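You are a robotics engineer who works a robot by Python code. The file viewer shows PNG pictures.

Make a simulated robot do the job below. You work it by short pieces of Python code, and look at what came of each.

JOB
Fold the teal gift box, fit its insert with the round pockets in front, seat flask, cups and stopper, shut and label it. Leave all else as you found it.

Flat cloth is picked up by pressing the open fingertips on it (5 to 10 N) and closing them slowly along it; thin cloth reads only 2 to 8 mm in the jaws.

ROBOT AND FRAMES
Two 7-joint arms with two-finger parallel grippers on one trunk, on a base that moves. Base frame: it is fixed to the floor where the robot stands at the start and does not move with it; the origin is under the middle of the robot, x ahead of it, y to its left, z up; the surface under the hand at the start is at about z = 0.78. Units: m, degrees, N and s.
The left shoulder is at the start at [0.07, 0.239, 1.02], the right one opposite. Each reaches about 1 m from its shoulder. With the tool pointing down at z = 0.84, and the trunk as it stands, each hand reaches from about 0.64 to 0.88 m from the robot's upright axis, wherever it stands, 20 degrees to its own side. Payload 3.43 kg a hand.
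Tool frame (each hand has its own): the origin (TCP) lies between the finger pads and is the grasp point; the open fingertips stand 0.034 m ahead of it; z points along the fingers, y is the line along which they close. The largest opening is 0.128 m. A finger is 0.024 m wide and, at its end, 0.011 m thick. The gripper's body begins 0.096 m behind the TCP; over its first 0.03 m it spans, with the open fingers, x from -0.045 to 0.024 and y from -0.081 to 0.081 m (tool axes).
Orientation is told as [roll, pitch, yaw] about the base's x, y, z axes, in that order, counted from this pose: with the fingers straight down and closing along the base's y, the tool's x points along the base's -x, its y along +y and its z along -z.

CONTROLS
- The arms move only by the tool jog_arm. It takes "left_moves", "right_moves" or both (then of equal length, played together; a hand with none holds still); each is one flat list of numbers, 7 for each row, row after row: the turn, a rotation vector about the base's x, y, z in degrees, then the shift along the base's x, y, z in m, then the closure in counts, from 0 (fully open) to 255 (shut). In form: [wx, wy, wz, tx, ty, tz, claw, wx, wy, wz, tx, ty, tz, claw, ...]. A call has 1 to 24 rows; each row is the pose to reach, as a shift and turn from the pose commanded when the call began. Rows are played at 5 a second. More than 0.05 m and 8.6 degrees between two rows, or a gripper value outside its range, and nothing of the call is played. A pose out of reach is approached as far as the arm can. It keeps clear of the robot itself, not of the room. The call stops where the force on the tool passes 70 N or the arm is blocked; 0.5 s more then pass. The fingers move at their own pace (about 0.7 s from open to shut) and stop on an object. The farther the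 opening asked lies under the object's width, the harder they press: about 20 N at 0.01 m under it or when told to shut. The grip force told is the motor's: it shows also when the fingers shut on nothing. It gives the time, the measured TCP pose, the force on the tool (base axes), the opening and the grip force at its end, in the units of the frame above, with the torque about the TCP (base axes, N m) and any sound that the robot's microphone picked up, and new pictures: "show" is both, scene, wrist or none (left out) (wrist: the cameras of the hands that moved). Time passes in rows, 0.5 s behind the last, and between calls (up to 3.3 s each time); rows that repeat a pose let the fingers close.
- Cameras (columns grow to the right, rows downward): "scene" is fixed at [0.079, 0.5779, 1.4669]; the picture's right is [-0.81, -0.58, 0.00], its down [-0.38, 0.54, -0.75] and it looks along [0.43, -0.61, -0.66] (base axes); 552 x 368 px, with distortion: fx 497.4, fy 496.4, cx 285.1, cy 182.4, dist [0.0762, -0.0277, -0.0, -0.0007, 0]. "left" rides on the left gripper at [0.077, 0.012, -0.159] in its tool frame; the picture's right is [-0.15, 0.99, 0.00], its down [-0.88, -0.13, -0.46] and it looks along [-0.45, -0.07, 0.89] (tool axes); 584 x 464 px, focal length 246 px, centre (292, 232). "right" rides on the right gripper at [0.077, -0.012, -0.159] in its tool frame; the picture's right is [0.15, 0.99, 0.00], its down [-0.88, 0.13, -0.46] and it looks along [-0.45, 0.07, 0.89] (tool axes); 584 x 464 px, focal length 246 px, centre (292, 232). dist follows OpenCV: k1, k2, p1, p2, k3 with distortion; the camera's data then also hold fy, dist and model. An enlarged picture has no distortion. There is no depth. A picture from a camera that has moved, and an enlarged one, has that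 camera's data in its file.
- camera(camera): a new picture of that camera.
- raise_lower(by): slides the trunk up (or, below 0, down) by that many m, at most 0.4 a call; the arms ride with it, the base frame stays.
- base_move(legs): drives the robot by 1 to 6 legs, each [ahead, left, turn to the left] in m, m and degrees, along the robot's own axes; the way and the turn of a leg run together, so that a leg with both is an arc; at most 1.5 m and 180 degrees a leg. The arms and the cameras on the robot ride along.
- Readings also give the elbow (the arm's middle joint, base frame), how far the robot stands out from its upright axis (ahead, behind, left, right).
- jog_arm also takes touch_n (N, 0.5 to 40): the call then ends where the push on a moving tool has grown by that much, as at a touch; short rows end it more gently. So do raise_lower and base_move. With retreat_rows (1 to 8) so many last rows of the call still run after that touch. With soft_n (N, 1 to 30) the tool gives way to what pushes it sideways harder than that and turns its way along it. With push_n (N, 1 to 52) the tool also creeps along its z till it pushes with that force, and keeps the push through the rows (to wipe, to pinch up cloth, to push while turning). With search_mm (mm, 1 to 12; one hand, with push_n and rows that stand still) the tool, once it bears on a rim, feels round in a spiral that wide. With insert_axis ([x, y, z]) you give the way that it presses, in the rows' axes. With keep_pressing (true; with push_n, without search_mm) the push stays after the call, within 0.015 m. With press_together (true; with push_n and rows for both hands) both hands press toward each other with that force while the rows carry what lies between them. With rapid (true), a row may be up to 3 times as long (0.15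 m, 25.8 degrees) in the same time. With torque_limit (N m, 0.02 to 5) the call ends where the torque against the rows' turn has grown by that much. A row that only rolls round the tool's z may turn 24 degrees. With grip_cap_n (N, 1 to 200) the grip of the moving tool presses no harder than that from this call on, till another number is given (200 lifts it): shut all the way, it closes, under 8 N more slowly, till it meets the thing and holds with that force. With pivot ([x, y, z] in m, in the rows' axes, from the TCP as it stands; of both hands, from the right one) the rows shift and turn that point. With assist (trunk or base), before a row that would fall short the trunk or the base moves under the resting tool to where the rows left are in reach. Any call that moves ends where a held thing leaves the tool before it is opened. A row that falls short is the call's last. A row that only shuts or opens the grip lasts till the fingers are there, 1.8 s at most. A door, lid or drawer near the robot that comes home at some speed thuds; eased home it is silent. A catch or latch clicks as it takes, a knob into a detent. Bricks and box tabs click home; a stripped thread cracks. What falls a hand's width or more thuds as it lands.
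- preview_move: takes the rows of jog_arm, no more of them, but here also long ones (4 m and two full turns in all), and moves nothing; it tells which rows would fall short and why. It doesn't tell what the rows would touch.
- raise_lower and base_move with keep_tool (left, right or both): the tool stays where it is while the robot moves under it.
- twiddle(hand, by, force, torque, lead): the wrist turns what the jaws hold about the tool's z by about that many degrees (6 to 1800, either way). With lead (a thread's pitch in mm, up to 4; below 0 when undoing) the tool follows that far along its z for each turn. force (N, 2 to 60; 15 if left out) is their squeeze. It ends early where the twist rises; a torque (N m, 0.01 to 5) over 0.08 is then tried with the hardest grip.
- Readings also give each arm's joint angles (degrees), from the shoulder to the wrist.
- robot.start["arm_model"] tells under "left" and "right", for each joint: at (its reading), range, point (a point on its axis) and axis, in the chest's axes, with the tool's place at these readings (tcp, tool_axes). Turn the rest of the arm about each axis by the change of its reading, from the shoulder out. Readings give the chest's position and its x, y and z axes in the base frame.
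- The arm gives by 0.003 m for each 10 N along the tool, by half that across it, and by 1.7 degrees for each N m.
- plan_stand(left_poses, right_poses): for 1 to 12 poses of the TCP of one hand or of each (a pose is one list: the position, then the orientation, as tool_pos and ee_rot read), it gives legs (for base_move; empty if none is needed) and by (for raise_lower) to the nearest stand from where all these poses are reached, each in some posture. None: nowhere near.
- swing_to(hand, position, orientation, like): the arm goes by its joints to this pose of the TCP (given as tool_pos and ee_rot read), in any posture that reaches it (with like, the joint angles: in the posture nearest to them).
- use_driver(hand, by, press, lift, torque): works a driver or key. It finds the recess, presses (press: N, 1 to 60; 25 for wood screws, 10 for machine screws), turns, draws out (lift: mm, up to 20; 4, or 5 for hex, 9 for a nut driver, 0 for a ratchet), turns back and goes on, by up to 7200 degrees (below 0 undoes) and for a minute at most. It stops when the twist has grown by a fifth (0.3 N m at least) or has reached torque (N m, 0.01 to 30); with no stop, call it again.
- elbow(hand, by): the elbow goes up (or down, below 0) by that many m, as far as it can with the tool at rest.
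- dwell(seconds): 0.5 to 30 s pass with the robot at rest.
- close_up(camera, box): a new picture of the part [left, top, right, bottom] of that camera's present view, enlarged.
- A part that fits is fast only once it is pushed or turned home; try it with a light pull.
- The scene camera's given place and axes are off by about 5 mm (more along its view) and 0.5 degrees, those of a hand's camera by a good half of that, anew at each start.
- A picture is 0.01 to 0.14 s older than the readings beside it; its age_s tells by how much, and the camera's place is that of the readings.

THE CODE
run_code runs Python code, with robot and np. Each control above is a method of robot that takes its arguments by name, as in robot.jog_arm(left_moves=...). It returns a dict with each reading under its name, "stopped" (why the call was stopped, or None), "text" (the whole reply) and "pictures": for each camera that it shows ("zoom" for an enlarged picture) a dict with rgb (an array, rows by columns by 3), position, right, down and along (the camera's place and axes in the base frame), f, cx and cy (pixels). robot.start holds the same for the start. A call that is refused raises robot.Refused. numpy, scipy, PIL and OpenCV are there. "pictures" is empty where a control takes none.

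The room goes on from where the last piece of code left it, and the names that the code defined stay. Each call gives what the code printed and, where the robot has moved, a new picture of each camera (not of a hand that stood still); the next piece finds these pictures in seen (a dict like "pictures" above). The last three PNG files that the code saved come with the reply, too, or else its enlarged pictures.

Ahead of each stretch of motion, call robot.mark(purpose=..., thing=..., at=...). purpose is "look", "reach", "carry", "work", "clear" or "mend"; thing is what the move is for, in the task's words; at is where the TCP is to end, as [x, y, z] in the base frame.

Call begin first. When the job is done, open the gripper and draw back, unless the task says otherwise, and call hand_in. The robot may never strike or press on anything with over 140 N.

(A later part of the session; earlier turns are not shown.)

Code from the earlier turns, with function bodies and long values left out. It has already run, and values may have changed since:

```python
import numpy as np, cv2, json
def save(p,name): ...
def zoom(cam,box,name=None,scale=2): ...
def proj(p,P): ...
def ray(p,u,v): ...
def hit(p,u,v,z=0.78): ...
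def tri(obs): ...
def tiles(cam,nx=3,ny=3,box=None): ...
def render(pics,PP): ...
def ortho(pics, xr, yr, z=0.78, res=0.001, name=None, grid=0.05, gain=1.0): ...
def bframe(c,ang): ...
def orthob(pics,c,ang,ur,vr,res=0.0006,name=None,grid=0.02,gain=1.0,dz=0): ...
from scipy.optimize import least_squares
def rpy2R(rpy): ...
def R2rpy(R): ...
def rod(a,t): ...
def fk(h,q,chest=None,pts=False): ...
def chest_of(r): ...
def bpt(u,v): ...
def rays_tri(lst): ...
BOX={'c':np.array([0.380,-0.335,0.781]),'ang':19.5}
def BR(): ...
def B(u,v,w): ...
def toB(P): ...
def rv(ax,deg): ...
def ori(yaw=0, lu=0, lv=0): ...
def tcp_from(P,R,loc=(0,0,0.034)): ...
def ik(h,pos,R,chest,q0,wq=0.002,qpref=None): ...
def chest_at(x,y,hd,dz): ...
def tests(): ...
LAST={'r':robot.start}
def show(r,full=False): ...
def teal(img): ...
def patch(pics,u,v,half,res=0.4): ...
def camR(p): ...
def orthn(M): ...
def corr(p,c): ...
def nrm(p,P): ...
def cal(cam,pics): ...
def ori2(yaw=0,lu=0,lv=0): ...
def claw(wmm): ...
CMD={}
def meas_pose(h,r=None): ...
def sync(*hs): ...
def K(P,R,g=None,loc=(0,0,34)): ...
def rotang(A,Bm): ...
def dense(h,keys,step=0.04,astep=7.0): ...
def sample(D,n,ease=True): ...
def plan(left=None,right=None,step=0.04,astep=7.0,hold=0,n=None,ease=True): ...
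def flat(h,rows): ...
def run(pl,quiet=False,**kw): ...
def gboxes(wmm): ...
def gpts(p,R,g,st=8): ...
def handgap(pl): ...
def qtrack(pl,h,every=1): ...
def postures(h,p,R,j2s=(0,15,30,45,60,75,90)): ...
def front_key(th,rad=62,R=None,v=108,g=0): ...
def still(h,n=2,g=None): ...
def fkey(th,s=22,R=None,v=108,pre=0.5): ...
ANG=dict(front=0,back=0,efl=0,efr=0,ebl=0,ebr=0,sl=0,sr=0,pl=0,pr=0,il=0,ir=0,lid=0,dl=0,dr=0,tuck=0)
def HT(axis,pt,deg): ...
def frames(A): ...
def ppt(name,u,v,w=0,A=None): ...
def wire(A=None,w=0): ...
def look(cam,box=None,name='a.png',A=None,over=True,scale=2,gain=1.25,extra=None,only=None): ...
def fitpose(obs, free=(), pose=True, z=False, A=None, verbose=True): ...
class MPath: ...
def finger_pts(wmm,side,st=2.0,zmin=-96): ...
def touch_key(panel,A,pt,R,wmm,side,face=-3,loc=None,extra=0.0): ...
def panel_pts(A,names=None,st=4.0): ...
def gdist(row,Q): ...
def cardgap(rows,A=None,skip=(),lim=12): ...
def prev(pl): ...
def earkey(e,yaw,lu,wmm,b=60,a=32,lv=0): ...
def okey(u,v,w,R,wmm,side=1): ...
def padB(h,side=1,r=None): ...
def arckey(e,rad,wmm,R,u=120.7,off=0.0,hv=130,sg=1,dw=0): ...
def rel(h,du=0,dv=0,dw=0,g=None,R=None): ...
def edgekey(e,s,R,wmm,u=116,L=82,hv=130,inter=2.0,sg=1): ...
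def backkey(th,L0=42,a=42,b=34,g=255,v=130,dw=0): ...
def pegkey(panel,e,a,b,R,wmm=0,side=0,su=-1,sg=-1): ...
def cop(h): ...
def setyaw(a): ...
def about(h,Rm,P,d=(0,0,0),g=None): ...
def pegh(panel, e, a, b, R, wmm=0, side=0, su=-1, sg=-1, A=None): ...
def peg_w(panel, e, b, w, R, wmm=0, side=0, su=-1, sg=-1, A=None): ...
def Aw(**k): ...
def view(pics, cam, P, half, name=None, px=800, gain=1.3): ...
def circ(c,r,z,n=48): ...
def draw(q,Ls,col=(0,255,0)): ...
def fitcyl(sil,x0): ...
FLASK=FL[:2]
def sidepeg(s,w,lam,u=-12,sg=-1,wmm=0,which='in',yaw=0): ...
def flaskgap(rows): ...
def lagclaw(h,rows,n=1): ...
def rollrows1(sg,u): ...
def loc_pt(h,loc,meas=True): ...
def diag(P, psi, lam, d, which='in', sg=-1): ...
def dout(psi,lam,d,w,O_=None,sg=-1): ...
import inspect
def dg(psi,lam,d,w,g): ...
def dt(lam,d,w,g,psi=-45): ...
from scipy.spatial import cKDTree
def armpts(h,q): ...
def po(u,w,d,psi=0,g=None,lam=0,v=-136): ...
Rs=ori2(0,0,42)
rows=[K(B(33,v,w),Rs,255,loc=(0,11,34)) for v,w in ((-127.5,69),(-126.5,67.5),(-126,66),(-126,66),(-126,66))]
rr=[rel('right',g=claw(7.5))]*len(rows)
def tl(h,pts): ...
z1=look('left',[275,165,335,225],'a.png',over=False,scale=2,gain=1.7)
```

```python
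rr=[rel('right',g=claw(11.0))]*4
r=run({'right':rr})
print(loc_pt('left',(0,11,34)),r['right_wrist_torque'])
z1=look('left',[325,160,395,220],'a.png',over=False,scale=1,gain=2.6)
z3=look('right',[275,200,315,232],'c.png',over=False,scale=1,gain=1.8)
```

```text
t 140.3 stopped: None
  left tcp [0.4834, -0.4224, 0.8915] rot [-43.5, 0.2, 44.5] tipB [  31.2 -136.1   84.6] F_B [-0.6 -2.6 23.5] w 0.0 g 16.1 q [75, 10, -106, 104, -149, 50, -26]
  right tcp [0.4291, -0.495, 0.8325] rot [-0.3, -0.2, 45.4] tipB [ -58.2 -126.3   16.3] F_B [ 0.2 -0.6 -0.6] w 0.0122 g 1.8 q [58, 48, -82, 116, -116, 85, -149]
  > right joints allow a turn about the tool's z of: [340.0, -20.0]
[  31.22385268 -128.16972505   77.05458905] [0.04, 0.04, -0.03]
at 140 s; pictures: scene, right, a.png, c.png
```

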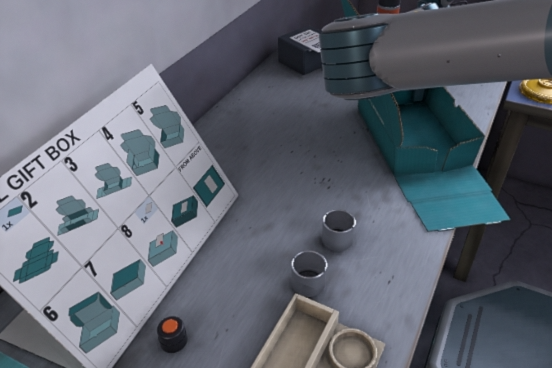

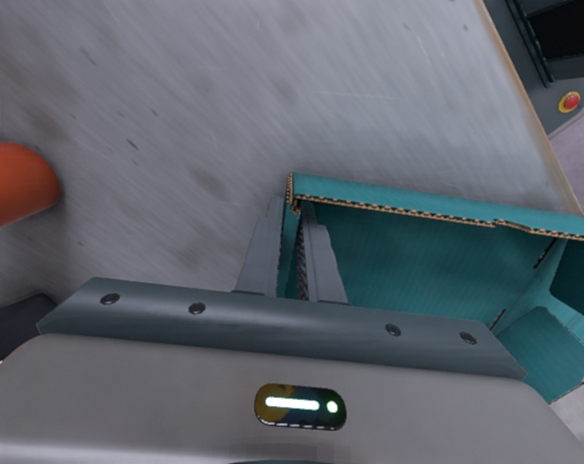

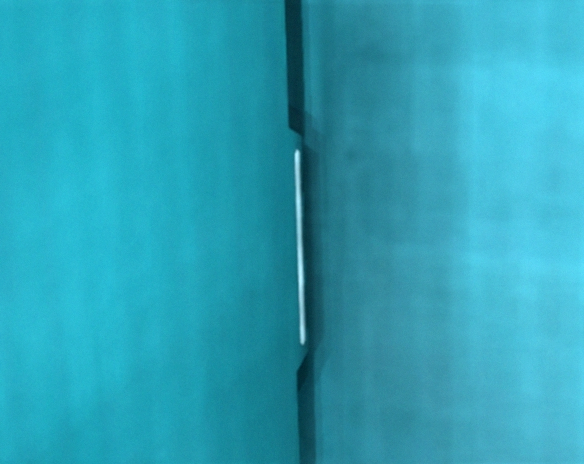

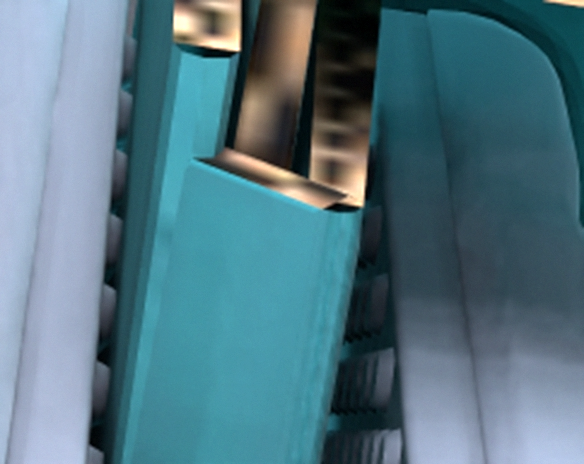

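```python
rows=[K(B(33,v,w),Rs,255,loc=(0,11,34)) for v,w in ((-127,76),(-125,84),(-121.5,85),(-121,81),(-121,77),(-121,74),(-121,71),(-121,69),(-121,69))]
rr=[rel('right',g=claw(11))]+[rel('right',g=claw(7.5))]*(len(rows)-1)
r=run({'left':rows,'right':rr})
print(loc_pt('left',(0,11,34)),r['right_wrist_torque'],r['left_wrist_torque'])
z1=look('left',[325,160,395,220],'a.png',over=False,scale=1,gain=2.6)
z2=look('left',[275,165,335,225],'b.png',over=False,scale=1,gain=1.7)
z3=look('right',[275,195,315,232],'c.png',over=False,scale=1,gain=1.8)
```

```text
t 142.2 stopped: None
  left tcp [0.4803, -0.4155, 0.8922] rot [-42.7, 0.2, 44.8] tipB [  34.  -128.7   85. ] F_B [ 2.3  1.5 15.9] w 0.0 g 16.4 q [76, 10, -106, 105, -148, 50, -26]
  right tcp [0.4297, -0.4967, 0.8313] rot [-0.2, -0.2, 45.3] tipB [ -58.9 -127.9   15.1] F_B [ 0.9 -1.2  0.9] w 0.0094 g 2.5 q [58, 49, -82, 117, -116, 85, -149]
  > left joints allow a turn about the tool's z of: [190.0, -270.0]
  > right joints allow a turn about the tool's z of: [340.0, -20.0]
[  33.95704853 -120.63523292   77.54236669] [0.01, 0.01, -0.03] [-0.24, -0.14, -0.02]
at 142 s; pictures: scene, left, a.png, b.png, c.png
```

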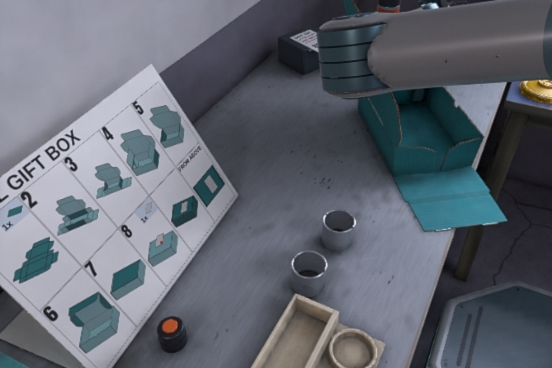

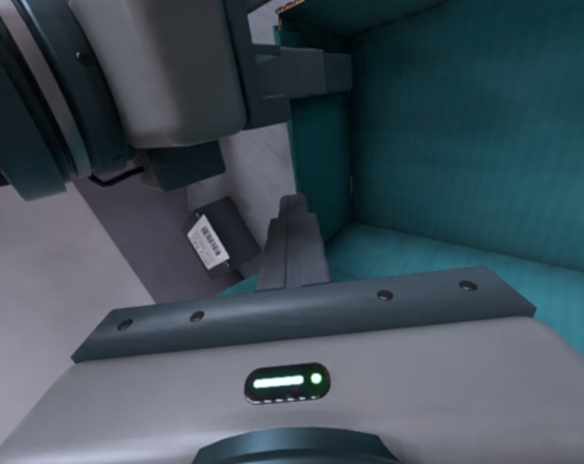

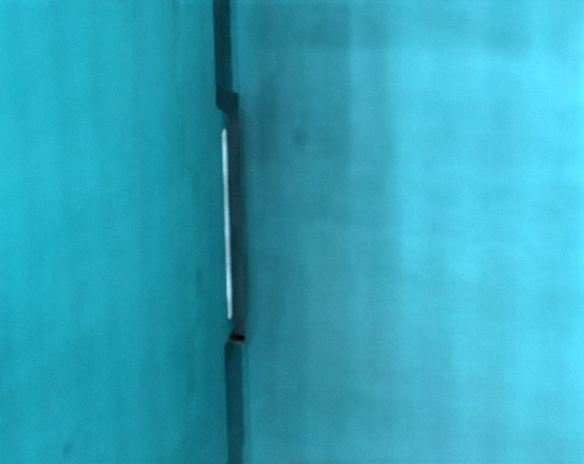

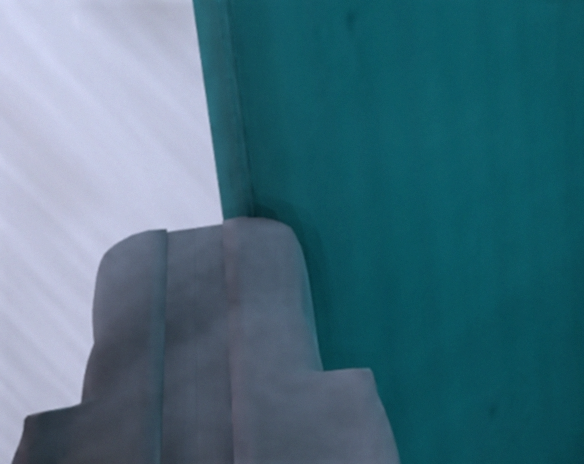

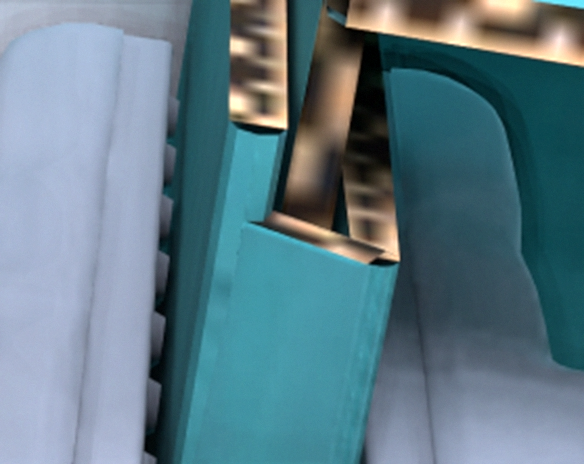

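```python
rows=[K(B(33,v,w),Rs,255,loc=(0,11,34)) for v,w in ((-121,66.5),(-121,64),(-121,62),(-121,62),(-121,62))]
r=run({'left':rows})
print(loc_pt('left',(0,11,34)),r['right_wrist_torque'],r['left_wrist_torque'])
z1=look('left',[325,160,395,220],'a.png',over=False,scale=1,gain=2.6)
z2=look('left',[275,165,335,225],'b.png',over=False,scale=1,gain=1.7)
z3=look('right',[275,195,315,232],'c.png',over=False,scale=1,gain=1.8)
```

```text
t 143.5 stopped: None
  left tcp [0.4812, -0.4158, 0.8895] rot [-43.5, 0.1, 44.6] tipB [  34.4 -129.9   82.6] F_B [ 0.5  1.5 27.2] w 0.0 g 15.8 q [76, 10, -106, 105, -149, 50, -26]
  right tcp [0.4296, -0.4967, 0.8312] rot [-0.2, -0.2, 45.3] tipB [ -59.  -127.8   15. ] F_B [ 1.3 -1.1  0.5] w 0.0095 g 2.8 q [58, 48, -82, 116, -116, 85, -149]
  > left joints allow a turn about the tool's z of: [190.0, -270.0]
[  34.38900363 -121.93303107   75.05444176] [0.03, -0.01, -0.05] [-0.18, -0.45, 0.03]
at 144 s; pictures: scene, a.png, b.png, c.png
```

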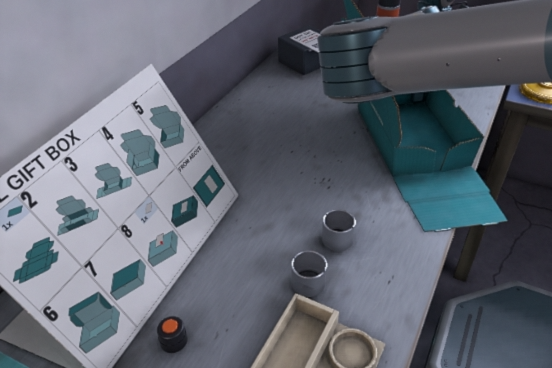

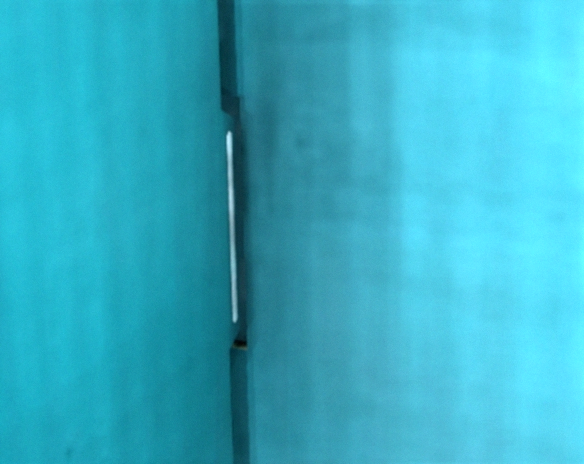

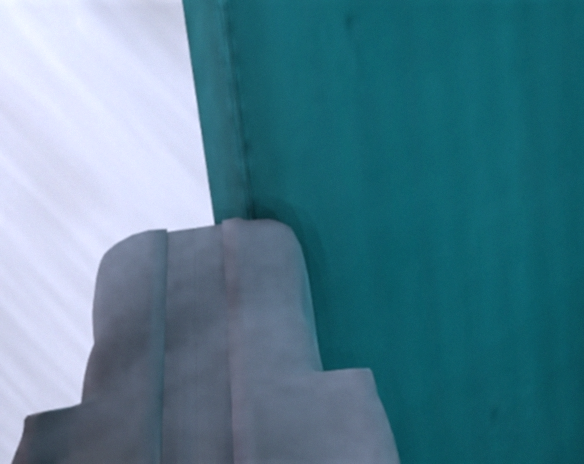

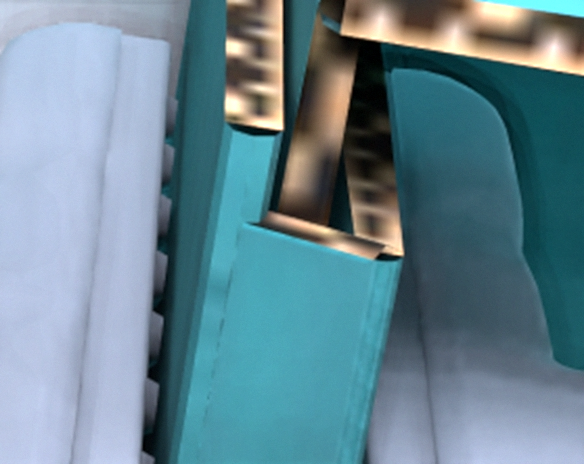

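```python
rows=[K(B(33,v,w),Rs,255,loc=(0,11,34)) for v,w in ((-120.5,59.5),(-120,57),(-120,55),(-120,55),(-120,55))]
r=run({'left':rows})
print(loc_pt('left',(0,11,34)),r['right_wrist_torque'],r['left_wrist_torque'])
z1=look('left',[325,160,395,220],'a.png',over=False,scale=1,gain=2.6)
z2=look('scene',[405,80,455,115],'b.png',over=False,scale=1,gain=3.0)
z3=look('right',[275,195,315,232],'c.png',over=False,scale=1,gain=1.8)
```

```text
t 146.4 stopped: None
  left tcp [0.4805, -0.4139, 0.8874] rot [-43.9, 0.2, 44.6] tipB [  35.2 -128.2   80.7] F_B [ 1.   3.3 35.9] w 0.0 g 15.2 q [75, 11, -106, 105, -150, 50, -26]
  right tcp [0.4294, -0.4967, 0.8312] rot [-0.3, -0.2, 45.3] tipB [ -59.1 -127.7   15. ] F_B [ 1.6 -3.  -0.1] w 0.0099 g 3.3 q [58, 48, -82, 116, -116, 85, -149]
  > left joints allow a turn about the tool's z of: [190.0, -270.0]
  > heard: click, click
[  35.17248301 -120.31511764   73.06305943] [-0.03, -0.01, -0.11] [-0.56, -0.28, -0.05]
at 146 s; pictures: scene, a.png, b.png, c.png
```

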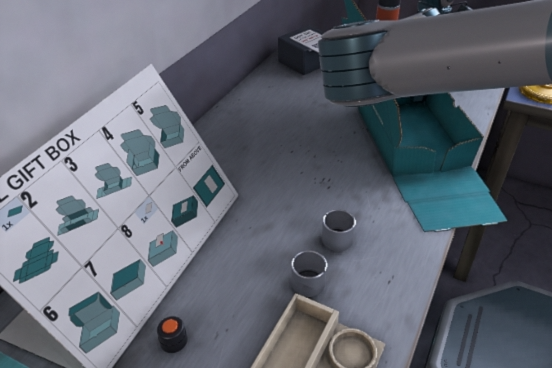

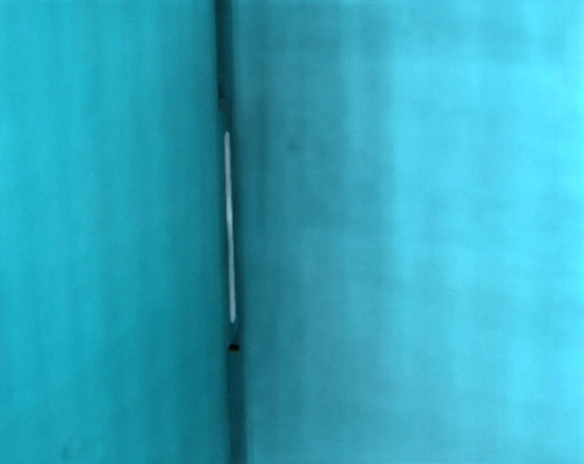

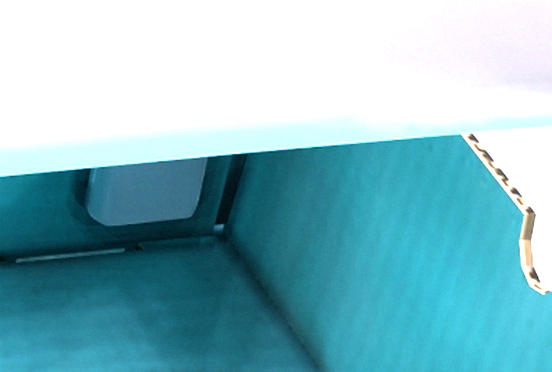

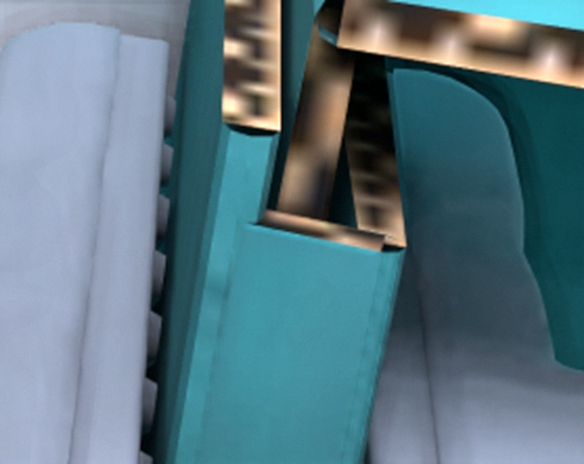

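```python
rows=[K(B(33,v,w),Rs,255,loc=(0,11,34)) for v,w in ((-120,66),(-119,78),(-114,92),(-105,104))]
robot.mark(purpose='clear',thing='right side wall of the teal gift box',at=[float(x) for x in rows[-1][0]])
r=run({'left':rows})
z1=look('left',[300,140,400,230],'a.png',over=False,scale=1,gain=2.6)
z2=look('scene',[405,80,455,115],'b.png',over=False,scale=1,gain=3.0)
z3=look('right',[275,195,315,232],'c.png',over=False,scale=1,gain=1.8)
```

```text
t 147.7 stopped: None
  left tcp [0.4697, -0.4029, 0.917] rot [-41.8, 0.2, 45.0] tipB [  35.4 -111.9  109.4] F_B [ 0.  -0.1 -0.4] w 0.0 g 15.9 q [78, 12, -106, 110, -146, 53, -25]
  right tcp [0.4298, -0.4966, 0.8312] rot [-0.1, -0.2, 45.3] tipB [ -58.8 -127.8   15. ] F_B [-0.4 -0.7  1.3] w 0.0098 g 3.4 q [58, 48, -82, 116, -116, 85, -149]
  > left joints allow a turn about the tool's z of: [200.0, -260.0]
at 148 s; pictures: scene, left, a.png, b.png, c.png
```

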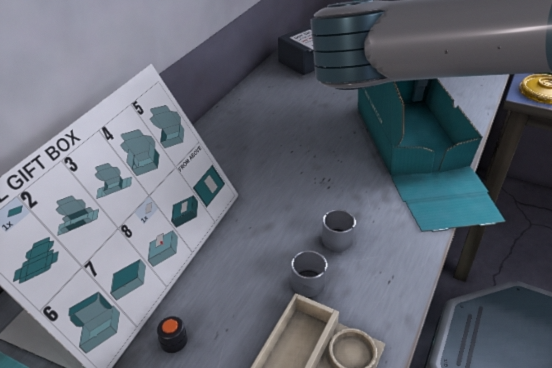

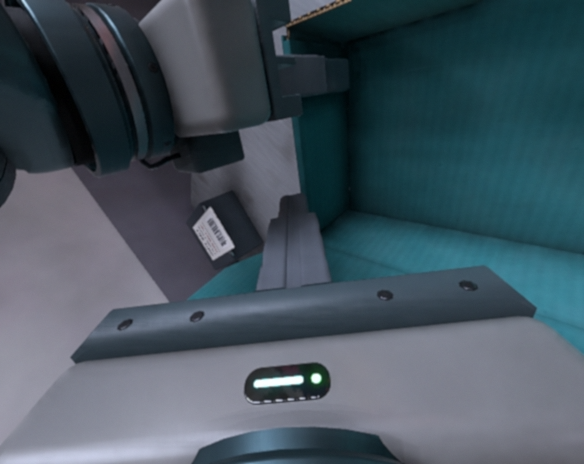

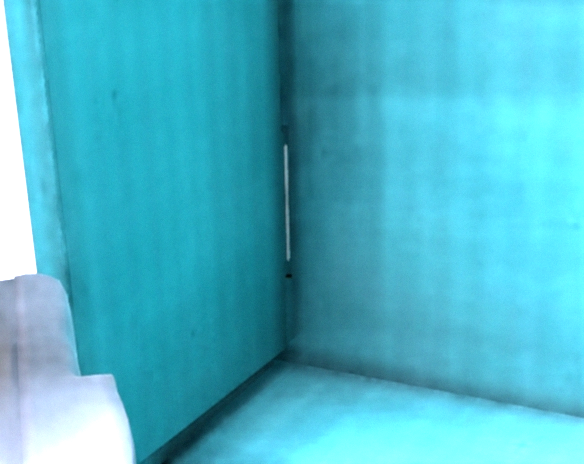

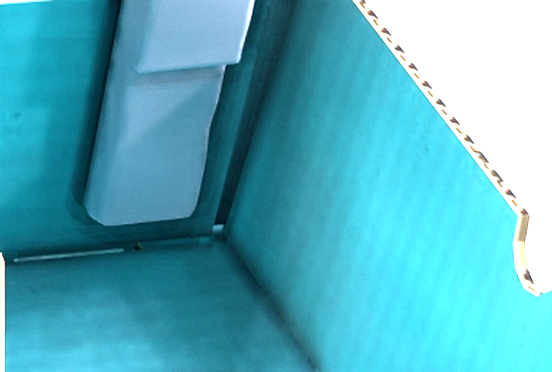

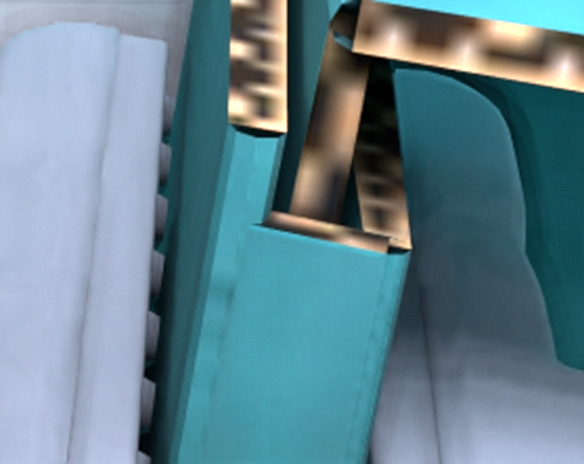

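```python
zc=look('scene',[280,200,380,305],'a.png',over=False,scale=2,gain=1.4)
zi=look('scene',[240,280,400,368],'b.png',over=False,scale=2,gain=1.4)
zp=look('scene',[145,305,205,360],'c.png',over=False,scale=2,gain=1.6)
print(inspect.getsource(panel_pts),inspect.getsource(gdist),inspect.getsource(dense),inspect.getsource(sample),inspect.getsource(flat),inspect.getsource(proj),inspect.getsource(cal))
```

```text
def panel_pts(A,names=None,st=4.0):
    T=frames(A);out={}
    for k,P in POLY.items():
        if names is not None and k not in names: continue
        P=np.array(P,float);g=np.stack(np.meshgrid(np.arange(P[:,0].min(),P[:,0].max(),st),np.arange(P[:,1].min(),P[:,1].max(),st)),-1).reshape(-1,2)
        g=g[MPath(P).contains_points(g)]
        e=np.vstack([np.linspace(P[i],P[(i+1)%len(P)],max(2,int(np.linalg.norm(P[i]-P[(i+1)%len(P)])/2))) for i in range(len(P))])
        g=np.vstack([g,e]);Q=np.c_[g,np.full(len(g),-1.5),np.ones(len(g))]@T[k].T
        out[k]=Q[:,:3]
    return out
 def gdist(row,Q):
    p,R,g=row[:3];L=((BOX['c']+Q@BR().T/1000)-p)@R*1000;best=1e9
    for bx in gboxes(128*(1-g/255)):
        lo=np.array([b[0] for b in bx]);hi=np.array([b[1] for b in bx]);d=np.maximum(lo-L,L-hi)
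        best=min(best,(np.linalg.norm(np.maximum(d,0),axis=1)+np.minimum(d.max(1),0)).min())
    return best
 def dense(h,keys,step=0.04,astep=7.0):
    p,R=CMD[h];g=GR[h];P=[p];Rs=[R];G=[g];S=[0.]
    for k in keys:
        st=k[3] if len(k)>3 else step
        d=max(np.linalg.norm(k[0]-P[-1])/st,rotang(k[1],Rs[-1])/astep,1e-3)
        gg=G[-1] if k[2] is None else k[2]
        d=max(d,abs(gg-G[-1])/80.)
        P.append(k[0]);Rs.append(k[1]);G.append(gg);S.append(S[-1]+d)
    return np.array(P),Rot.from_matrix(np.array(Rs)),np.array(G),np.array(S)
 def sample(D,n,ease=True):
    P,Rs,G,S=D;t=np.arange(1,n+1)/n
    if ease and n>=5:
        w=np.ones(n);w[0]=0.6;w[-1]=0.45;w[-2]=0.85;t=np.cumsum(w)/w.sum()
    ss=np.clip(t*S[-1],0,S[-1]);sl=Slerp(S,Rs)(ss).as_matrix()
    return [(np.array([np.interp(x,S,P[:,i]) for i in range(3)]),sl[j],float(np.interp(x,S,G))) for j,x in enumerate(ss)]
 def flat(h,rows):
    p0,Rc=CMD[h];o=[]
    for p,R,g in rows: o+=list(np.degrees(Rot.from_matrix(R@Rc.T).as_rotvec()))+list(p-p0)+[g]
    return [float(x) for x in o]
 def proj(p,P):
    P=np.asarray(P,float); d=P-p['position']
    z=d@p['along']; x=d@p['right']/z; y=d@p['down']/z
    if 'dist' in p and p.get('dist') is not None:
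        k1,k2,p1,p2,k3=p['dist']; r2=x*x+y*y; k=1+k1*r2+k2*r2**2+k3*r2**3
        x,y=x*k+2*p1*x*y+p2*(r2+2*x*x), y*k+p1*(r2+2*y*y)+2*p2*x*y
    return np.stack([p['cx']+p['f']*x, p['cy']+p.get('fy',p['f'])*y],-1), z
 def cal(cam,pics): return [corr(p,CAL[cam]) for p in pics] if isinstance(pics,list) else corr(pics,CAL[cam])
at 148 s; pictures: a.png, b.png, c.png
```

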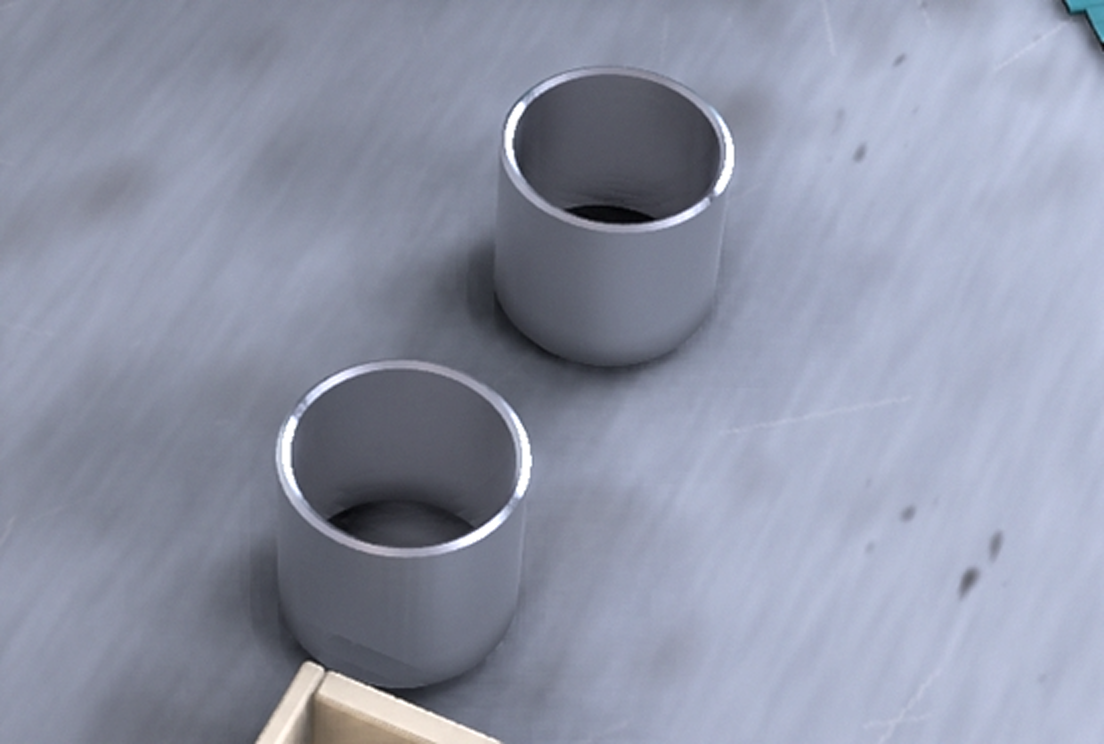

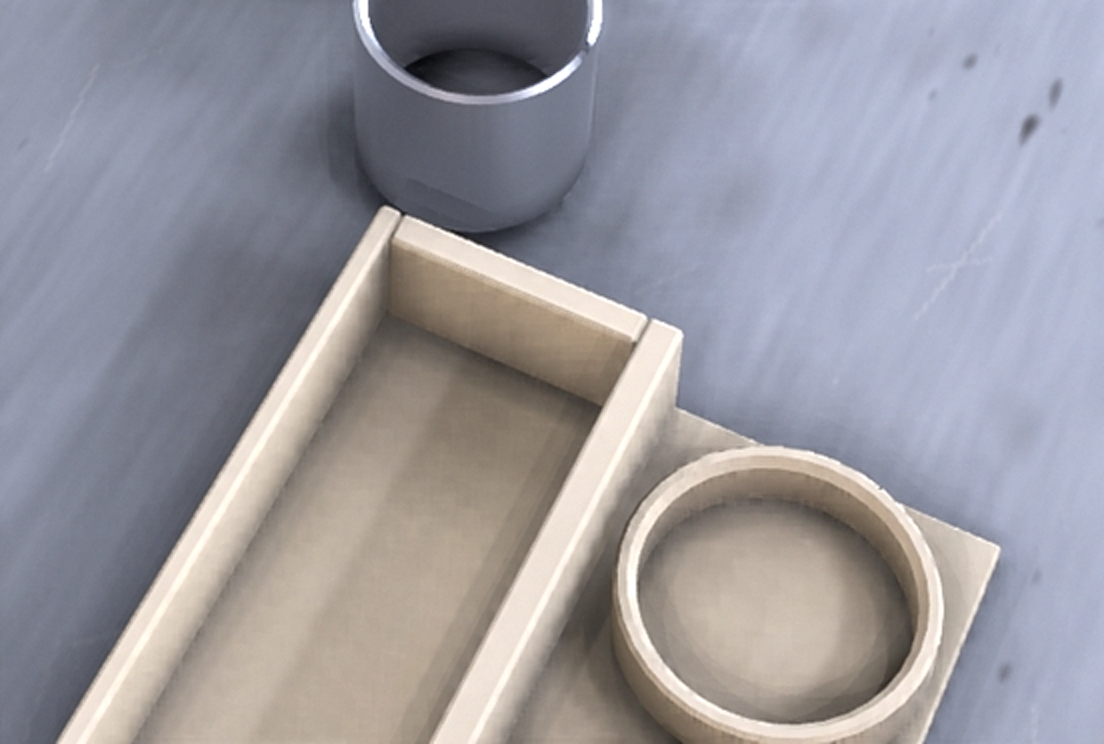

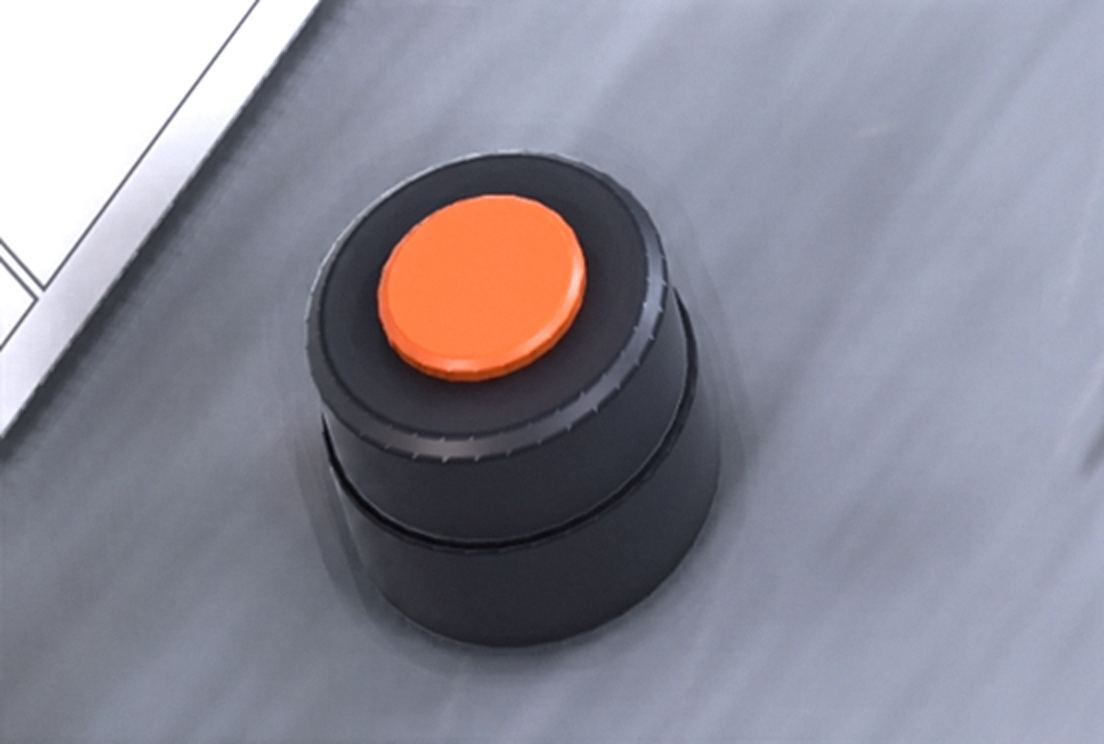

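```python
def fitcan(z,top,bot,x0,zb=0.7795,dr=0.0):
    s=z.get('scale',1)
    def f(x):
        o=[]
        for px,py in top: o.append(np.linalg.norm(hit(z,px/s,py/s,zb+x[3])[:2]-x[:2])-x[2])
        for px,py in bot: o.append(np.linalg.norm(hit(z,px/s,py/s,zb+0.0015)[:2]-x[:2])-(x[2]-dr))
        return np.array(o)*1000
    r=least_squares(f,x0);print(r.x.round(4),r.fun.round(1));return r.x
CUP1=fitcan(zc,[(502,145),(735,152),(612,66),(622,233),(540,208),(700,215)],[(606,367),(545,350),(670,350)],[0.345,0.02,0.028,0.055],dr=0.0015)
CUP2=fitcan(zc,[(276,455),(532,460),(398,360),(408,557),(320,530),(490,532)],[(400,688),(465,670),(330,668)],[0.335,0.13,0.028,0.055],dr=0.0015)
STP=fitcan(zp,[(306,320),(668,270),(520,150),(460,461),(380,195),(600,412)],[(510,647),(620,615),(410,615),(690,545)],[0.45,0.335,0.02,0.04])
def armgap(h,rows,A=None,names=('lid','tuck','dl','dr'),q=None,ch=None,ret=False):
    ch=ch or chest_of(LAST['r']);q=np.array(LAST['r'][h+'_joint angles']) if q is None else np.array(q)
    Q=np.vstack(list(panel_pts(A or ANG,names,st=10).values()));Q=BOX['c']+Q@BR().T/1000;t=cKDTree(Q);o=[];qs=[]
    for row in rows:
        q,ep,er,mg=ik(h,row[0],row[1],ch,q,wq=0.02);P=fk(h,q,ch,True)[2]
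        a=np.array([P[3]+(P[5]-P[3])*s for s in np.linspace(0,1,16)]);rad=np.linspace(0.065,0.05,16)
        o.append((round((t.query(a)[0]-rad).min()*1000),round(mg),round(ep*1000)));qs.append(q.round().astype(int).tolist())
    return (o,qs) if ret else o
CUR=dict(c=BOX['c'].copy(),ang=BOX['ang'])
ANG.update(front=86,back=86,lid=-6,pr=90,ir=90,sr=90)
def trybox(c,ang):
    BOX['c']=np.array([c[0],c[1],CUR['c'][2]]);BOX['ang']=ang
    print('box',c,ang,'cups',toB(np.r_[CUP1[:2],0.78]).round(),toB(np.r_[CUP2[:2],0.78]).round(),'flask',toB(np.r_[FLASK,0.78]).round())
    L=[K(B(0,170,30),ori2(90,0,0),claw(30)),K(B(0,80,25),ori2(90,0,0),0),K(B(0,190,50),ori2(70,0,10),255),sidepeg(305,12,33,sg=1),sidepeg(245,71,38,sg=1),sidepeg(188,87,41,sg=1),sidepeg(138,75,43,sg=1),sidepeg(101,98,41,sg=1,wmm=46),K(B(-58,130,17),ori2(0,0,0),claw(10))]
    o,qs=armgap('left',L,ret=True);print('  L',o);print('   ',qs[0],qs[3],qs[5],qs[-1])
    Rr=[K(B(-58,-130,15),ori2(0,0,0),claw(10)),K(B(-58,-130,15),ori2(0,0,-8),claw(10)),K(B(0,0,110),ori2(0,0,-25),255),K(B(33,122,72),ori2(0,0,-42),255,loc=(0,-11,34))]
    o,qs=armgap('right',Rr,ret=True);print('  R',o,qs[0],qs[-1],flaskgap(Rr))
    BOX['c']=CUR['c'].copy();BOX['ang']=CUR['ang']
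for c,a in (((0.45,-0.38),10),((0.45,-0.38),18),((0.48,-0.36),10),((0.42,-0.39),14)): trybox(c,a)
```

```text
[0.3526 0.0148 0.0289 0.052 ] [-0.3  0.1  0.1 -0.1  0.   0.4  0.3  0.3 -0.8]
[0.3437 0.1269 0.0288 0.0517] [ 0.2  0.5 -0.3 -0.1 -0.1 -0.1  0.2 -0.3  0.1]
[0.4535 0.332  0.0194 0.0386] [-0.   0.  -0.2 -0.2  0.2  0.2  0.   0.   0.  -0.1]
box (0.45, -0.38) 10 cups [-27. 406.  -2.] [-17. 518.  -2.] flask [  98. -292.   -2.]
  L [(89, 39, 0), (78, 32, 0), (112, 35, 0), (249, 36, 0), (219, 32, 0), (183, 31, 0), (146, 33, 0), (133, 33, 0), (134, 36, 0)]
    [77, 20, -103, 103, -106, 76, -3] [63, 55, -95, 107, -89, 43, -136] [66, 47, -91, 113, -92, 42, -121] [75, 15, -105, 108, -110, 77, -82]
  R [(134, 25, 0), (135, 27, 0), (90, 31, 0), (43, 42, 0)] [54, 52, -78, 119, -117, 86, -116] [51, 34, -66, 102, -97, 60, -128] 98
box (0.45, -0.38) 18 cups [ 29. 406.  -2.] [ 56. 515.  -2.] flask [  57. -303.   -2.]
  L [(89, 37, 0), (76, 32, 0), (112, 30, 0), (249, 26, 0), (219, 22, 0), (183, 22, 0), (146, 26, 0), (133, 26, 0), (130, 34, 0)]
    [76, 21, -103, 107, -108, 77, 9] [76, 56, -117, 118, -107, 29, -108] [75, 48, -107, 122, -112, 31, -93] [80, 12, -112, 110, -108, 71, -68]
  R [(134, 29, 0), (135, 31, 0), (90, 34, 0), (43, 36, 0)] [56, 51, -79, 115, -116, 85, -126] [52, 33, -67, 100, -92, 63, -136] 71
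box (0.48, -0.36) 10 cups [-60. 391.  -2.] [-50. 503.  -2.] flask [  65. -307.   -2.]
  L [(89, 39, 0), (78, 33, 0), (112, 40, 0), (249, 30, 0), (219, 37, 0), (183, 37, 0), (146, 39, 0), (133, 38, 0), (134, 37, 0)]
    [77, 21, -102, 98, -105, 76, -9] [60, 54, -88, 101, -85, 48, -142] [63, 47, -86, 107, -87, 46, -129] [74, 18, -102, 104, -109, 78, -89]
  R [(134, 29, 0), (135, 32, 0), (90, 37, 0), (43, 41, 0)] [56, 48, -78, 113, -116, 86, -118] [52, 30, -65, 95, -95, 62, -131] 79
box (0.42, -0.39) 14 cups [ 33. 409.  -2.] [ 51. 520.  -2.] flask [ 109. -296.   -2.]
  L [(89, 34, 0), (75, 31, 0), (112, 27, 0), (249, 26, 0), (219, 22, 0), (183, 21, 0), (146, 24, 0), (133, 24, 0), (129, 31, 0)]
    [77, 20, -104, 110, -109, 77, 9] [73, 57, -113, 118, -102, 31, -116] [73, 49, -105, 123, -108, 33, -100] [78, 13, -111, 113, -110, 74, -69]
  R [(134, 22, 0), (135, 24, 0), (90, 26, 0), (43, 37, 0)] [53, 54, -79, 122, -118, 85, -118] [50, 37, -68, 107, -96, 60, -128] 109
at 148 s; pictures: none, as the robot has not moved
```

```python
def setbox(b): BOX['c']=np.array(b['c']).copy();BOX['ang']=b['ang']
def getbox(): return dict(c=BOX['c'].copy(),ang=BOX['ang'])
def carried(h,row,b0,ref):
    Rm=row[1]@ref[1].T;c=row[0]+Rm@(b0['c']-ref[0]);return dict(c=np.array([c[0],c[1],b0['c'][2]]),ang=b0['ang']+np.degrees(np.arctan2(Rm[1,0],Rm[0,0])))
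def carry_to(h,b0,b1,ref,g=255):
    Rm=rv('w',b1['ang']-b0['ang']);return (b1['c']+Rm@(ref[0]-b0['c']),Rm@ref[1],g)
setbox(CUR);CUR2=dict(c=CUR['c']+BR()@np.array([0,0.002,0]),ang=45.3)
NEW=dict(c=np.array([0.45,-0.38,CUR['c'][2]]),ang=10.0)
ref=CMD['right'];kR=carry_to('right',CUR2,NEW,ref)
kL0=K(B(20,-40,135),ori2(5,0,30),255)
setbox(NEW)
keysL=[kL0,K(B(-25,110,135),ori2(65,0,8),claw(15)),K(B(-3,168,90),ori2(88,0,0),claw(30)),K(B(0,168,40),ori2(90,0,0),claw(34))]
pl=plan(left=keysL,right=[(ref[0],ref[1],255,),kR],astep=7)
n=len(pl['left'])
pr_=plan(right=[kR],n=n-4)['right'];pl['right']=[(ref[0],ref[1],255)]*2+[(p,R,255) for p,R,g in pr_]+[kR]*2
print(n,handgap(pl))
q=None
for i in range(n):
    setbox(carried('right',pl['right'][i],CUR2,ref))
    o,qs=armgap('left',[pl['left'][i]],q=q,ret=True);q=qs[0]
    PP=panel_pts(ANG,st=8);print(i,round(BOX['ang']),o,{k:round(gdist(pl['left'][i],Q)) for k,Q in PP.items() if gdist(pl['left'][i],Q)<20},q)
setbox(CUR2)
```

```text
13 [21, 25, 32, 48, 68, 83, 90, 101, 116, 125, 129, 120, 118]
0 45 [(10, 24, 0)] {} [80, 12, -105, 113, -140, 57, -25]
1 45 [(36, 27, 0)] {} [83, 13, -104, 117, -132, 62, -24]
2 43 [(54, 26, 0)] {} [84, 14, -103, 118, -125, 65, -23]
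3 38 [(67, 27, 0)] {} [85, 15, -102, 117, -118, 67, -22]
4 34 [(79, 28, 0)] {} [86, 16, -101, 116, -112, 68, -21]
5 29 [(87, 30, 0)] {'tuck': 14} [86, 17, -101, 114, -106, 70, -21]
6 25 [(91, 32, 0)] {'tuck': 11} [87, 18, -100, 112, -100, 72, -21]
7 20 [(94, 33, 0)] {'lid': 17, 'tuck': 13} [86, 19, -101, 111, -98, 74, -18]
8 16 [(100, 34, 0)] {} [86, 20, -101, 110, -99, 75, -12]
9 12 [(106, 35, 0)] {} [85, 20, -102, 109, -100, 76, -7]
10 10 [(106, 37, 0)] {} [84, 21, -103, 107, -100, 77, -3]
11 10 [(94, 39, 0)] {'efl': 11, 'ebl': 9} [81, 20, -104, 105, -103, 76, -2]
12 10 [(90, 40, 0)] {'efl': 11, 'ebl': 9} [79, 20, -105, 104, -104, 75, -2]
at 148 s; pictures: none, as the robot has not moved
```

```python
setbox(NEW)
keysL=[kL0,K(B(-28,110,135),ori2(65,0,8),claw(15)),K(B(-3,172,92),ori2(88,0,0),claw(30)),K(B(0,172,45),ori2(90,0,0),claw(34))]
pl=plan(left=keysL,astep=7);n=len(pl['left'])
pr_=plan(right=[kR],n=n-3)['right'];pl['right']=[(ref[0],ref[1],255)]*2+[(p,R,255) for p,R,g in pr_]+[kR]
print(n,len(pl['right']))
robot.mark(purpose='mend',thing='teal gift box (draw it back square on the table)',at=[float(x) for x in kR[0]])
r=run(pl)
zs=look('scene',[290,70,460,200],'a.png',over=True,scale=2,gain=1.5)
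zl=look('left',[100,0,480,300],'b.png',over=True,scale=2,gain=1.6)
zr=look('right',[200,100,584,400],'c.png',over=True,scale=2,gain=1.6)
```

```text
13 13
t 150.8 stopped: None
  left tcp [0.4217, -0.2094, 0.8587] rot [0.2, -0.3, 100.3] tipB [  1.6 173.1  42.5] F_B [0.5 0.7 0.2] w 0.0339 g 0.1 q [82, 20, -108, 104, -103, 72, -1]
  right tcp [0.4142, -0.5176, 0.8318] rot [-0.1, -0.2, 10.1] tipB [ -59.  -129.4   15.6] F_B [-1.5  0.2  0.5] w 0.009 g 19.8 q [54, 51, -77, 119, -118, 87, -115]
  > left joints allow a turn about the tool's z of: [170.0, -180.0]
  > right joints allow a turn about the tool's z of: [300.0, -60.0]
at 151 s; pictures: scene, right, left, a.png, b.png, c.png
```

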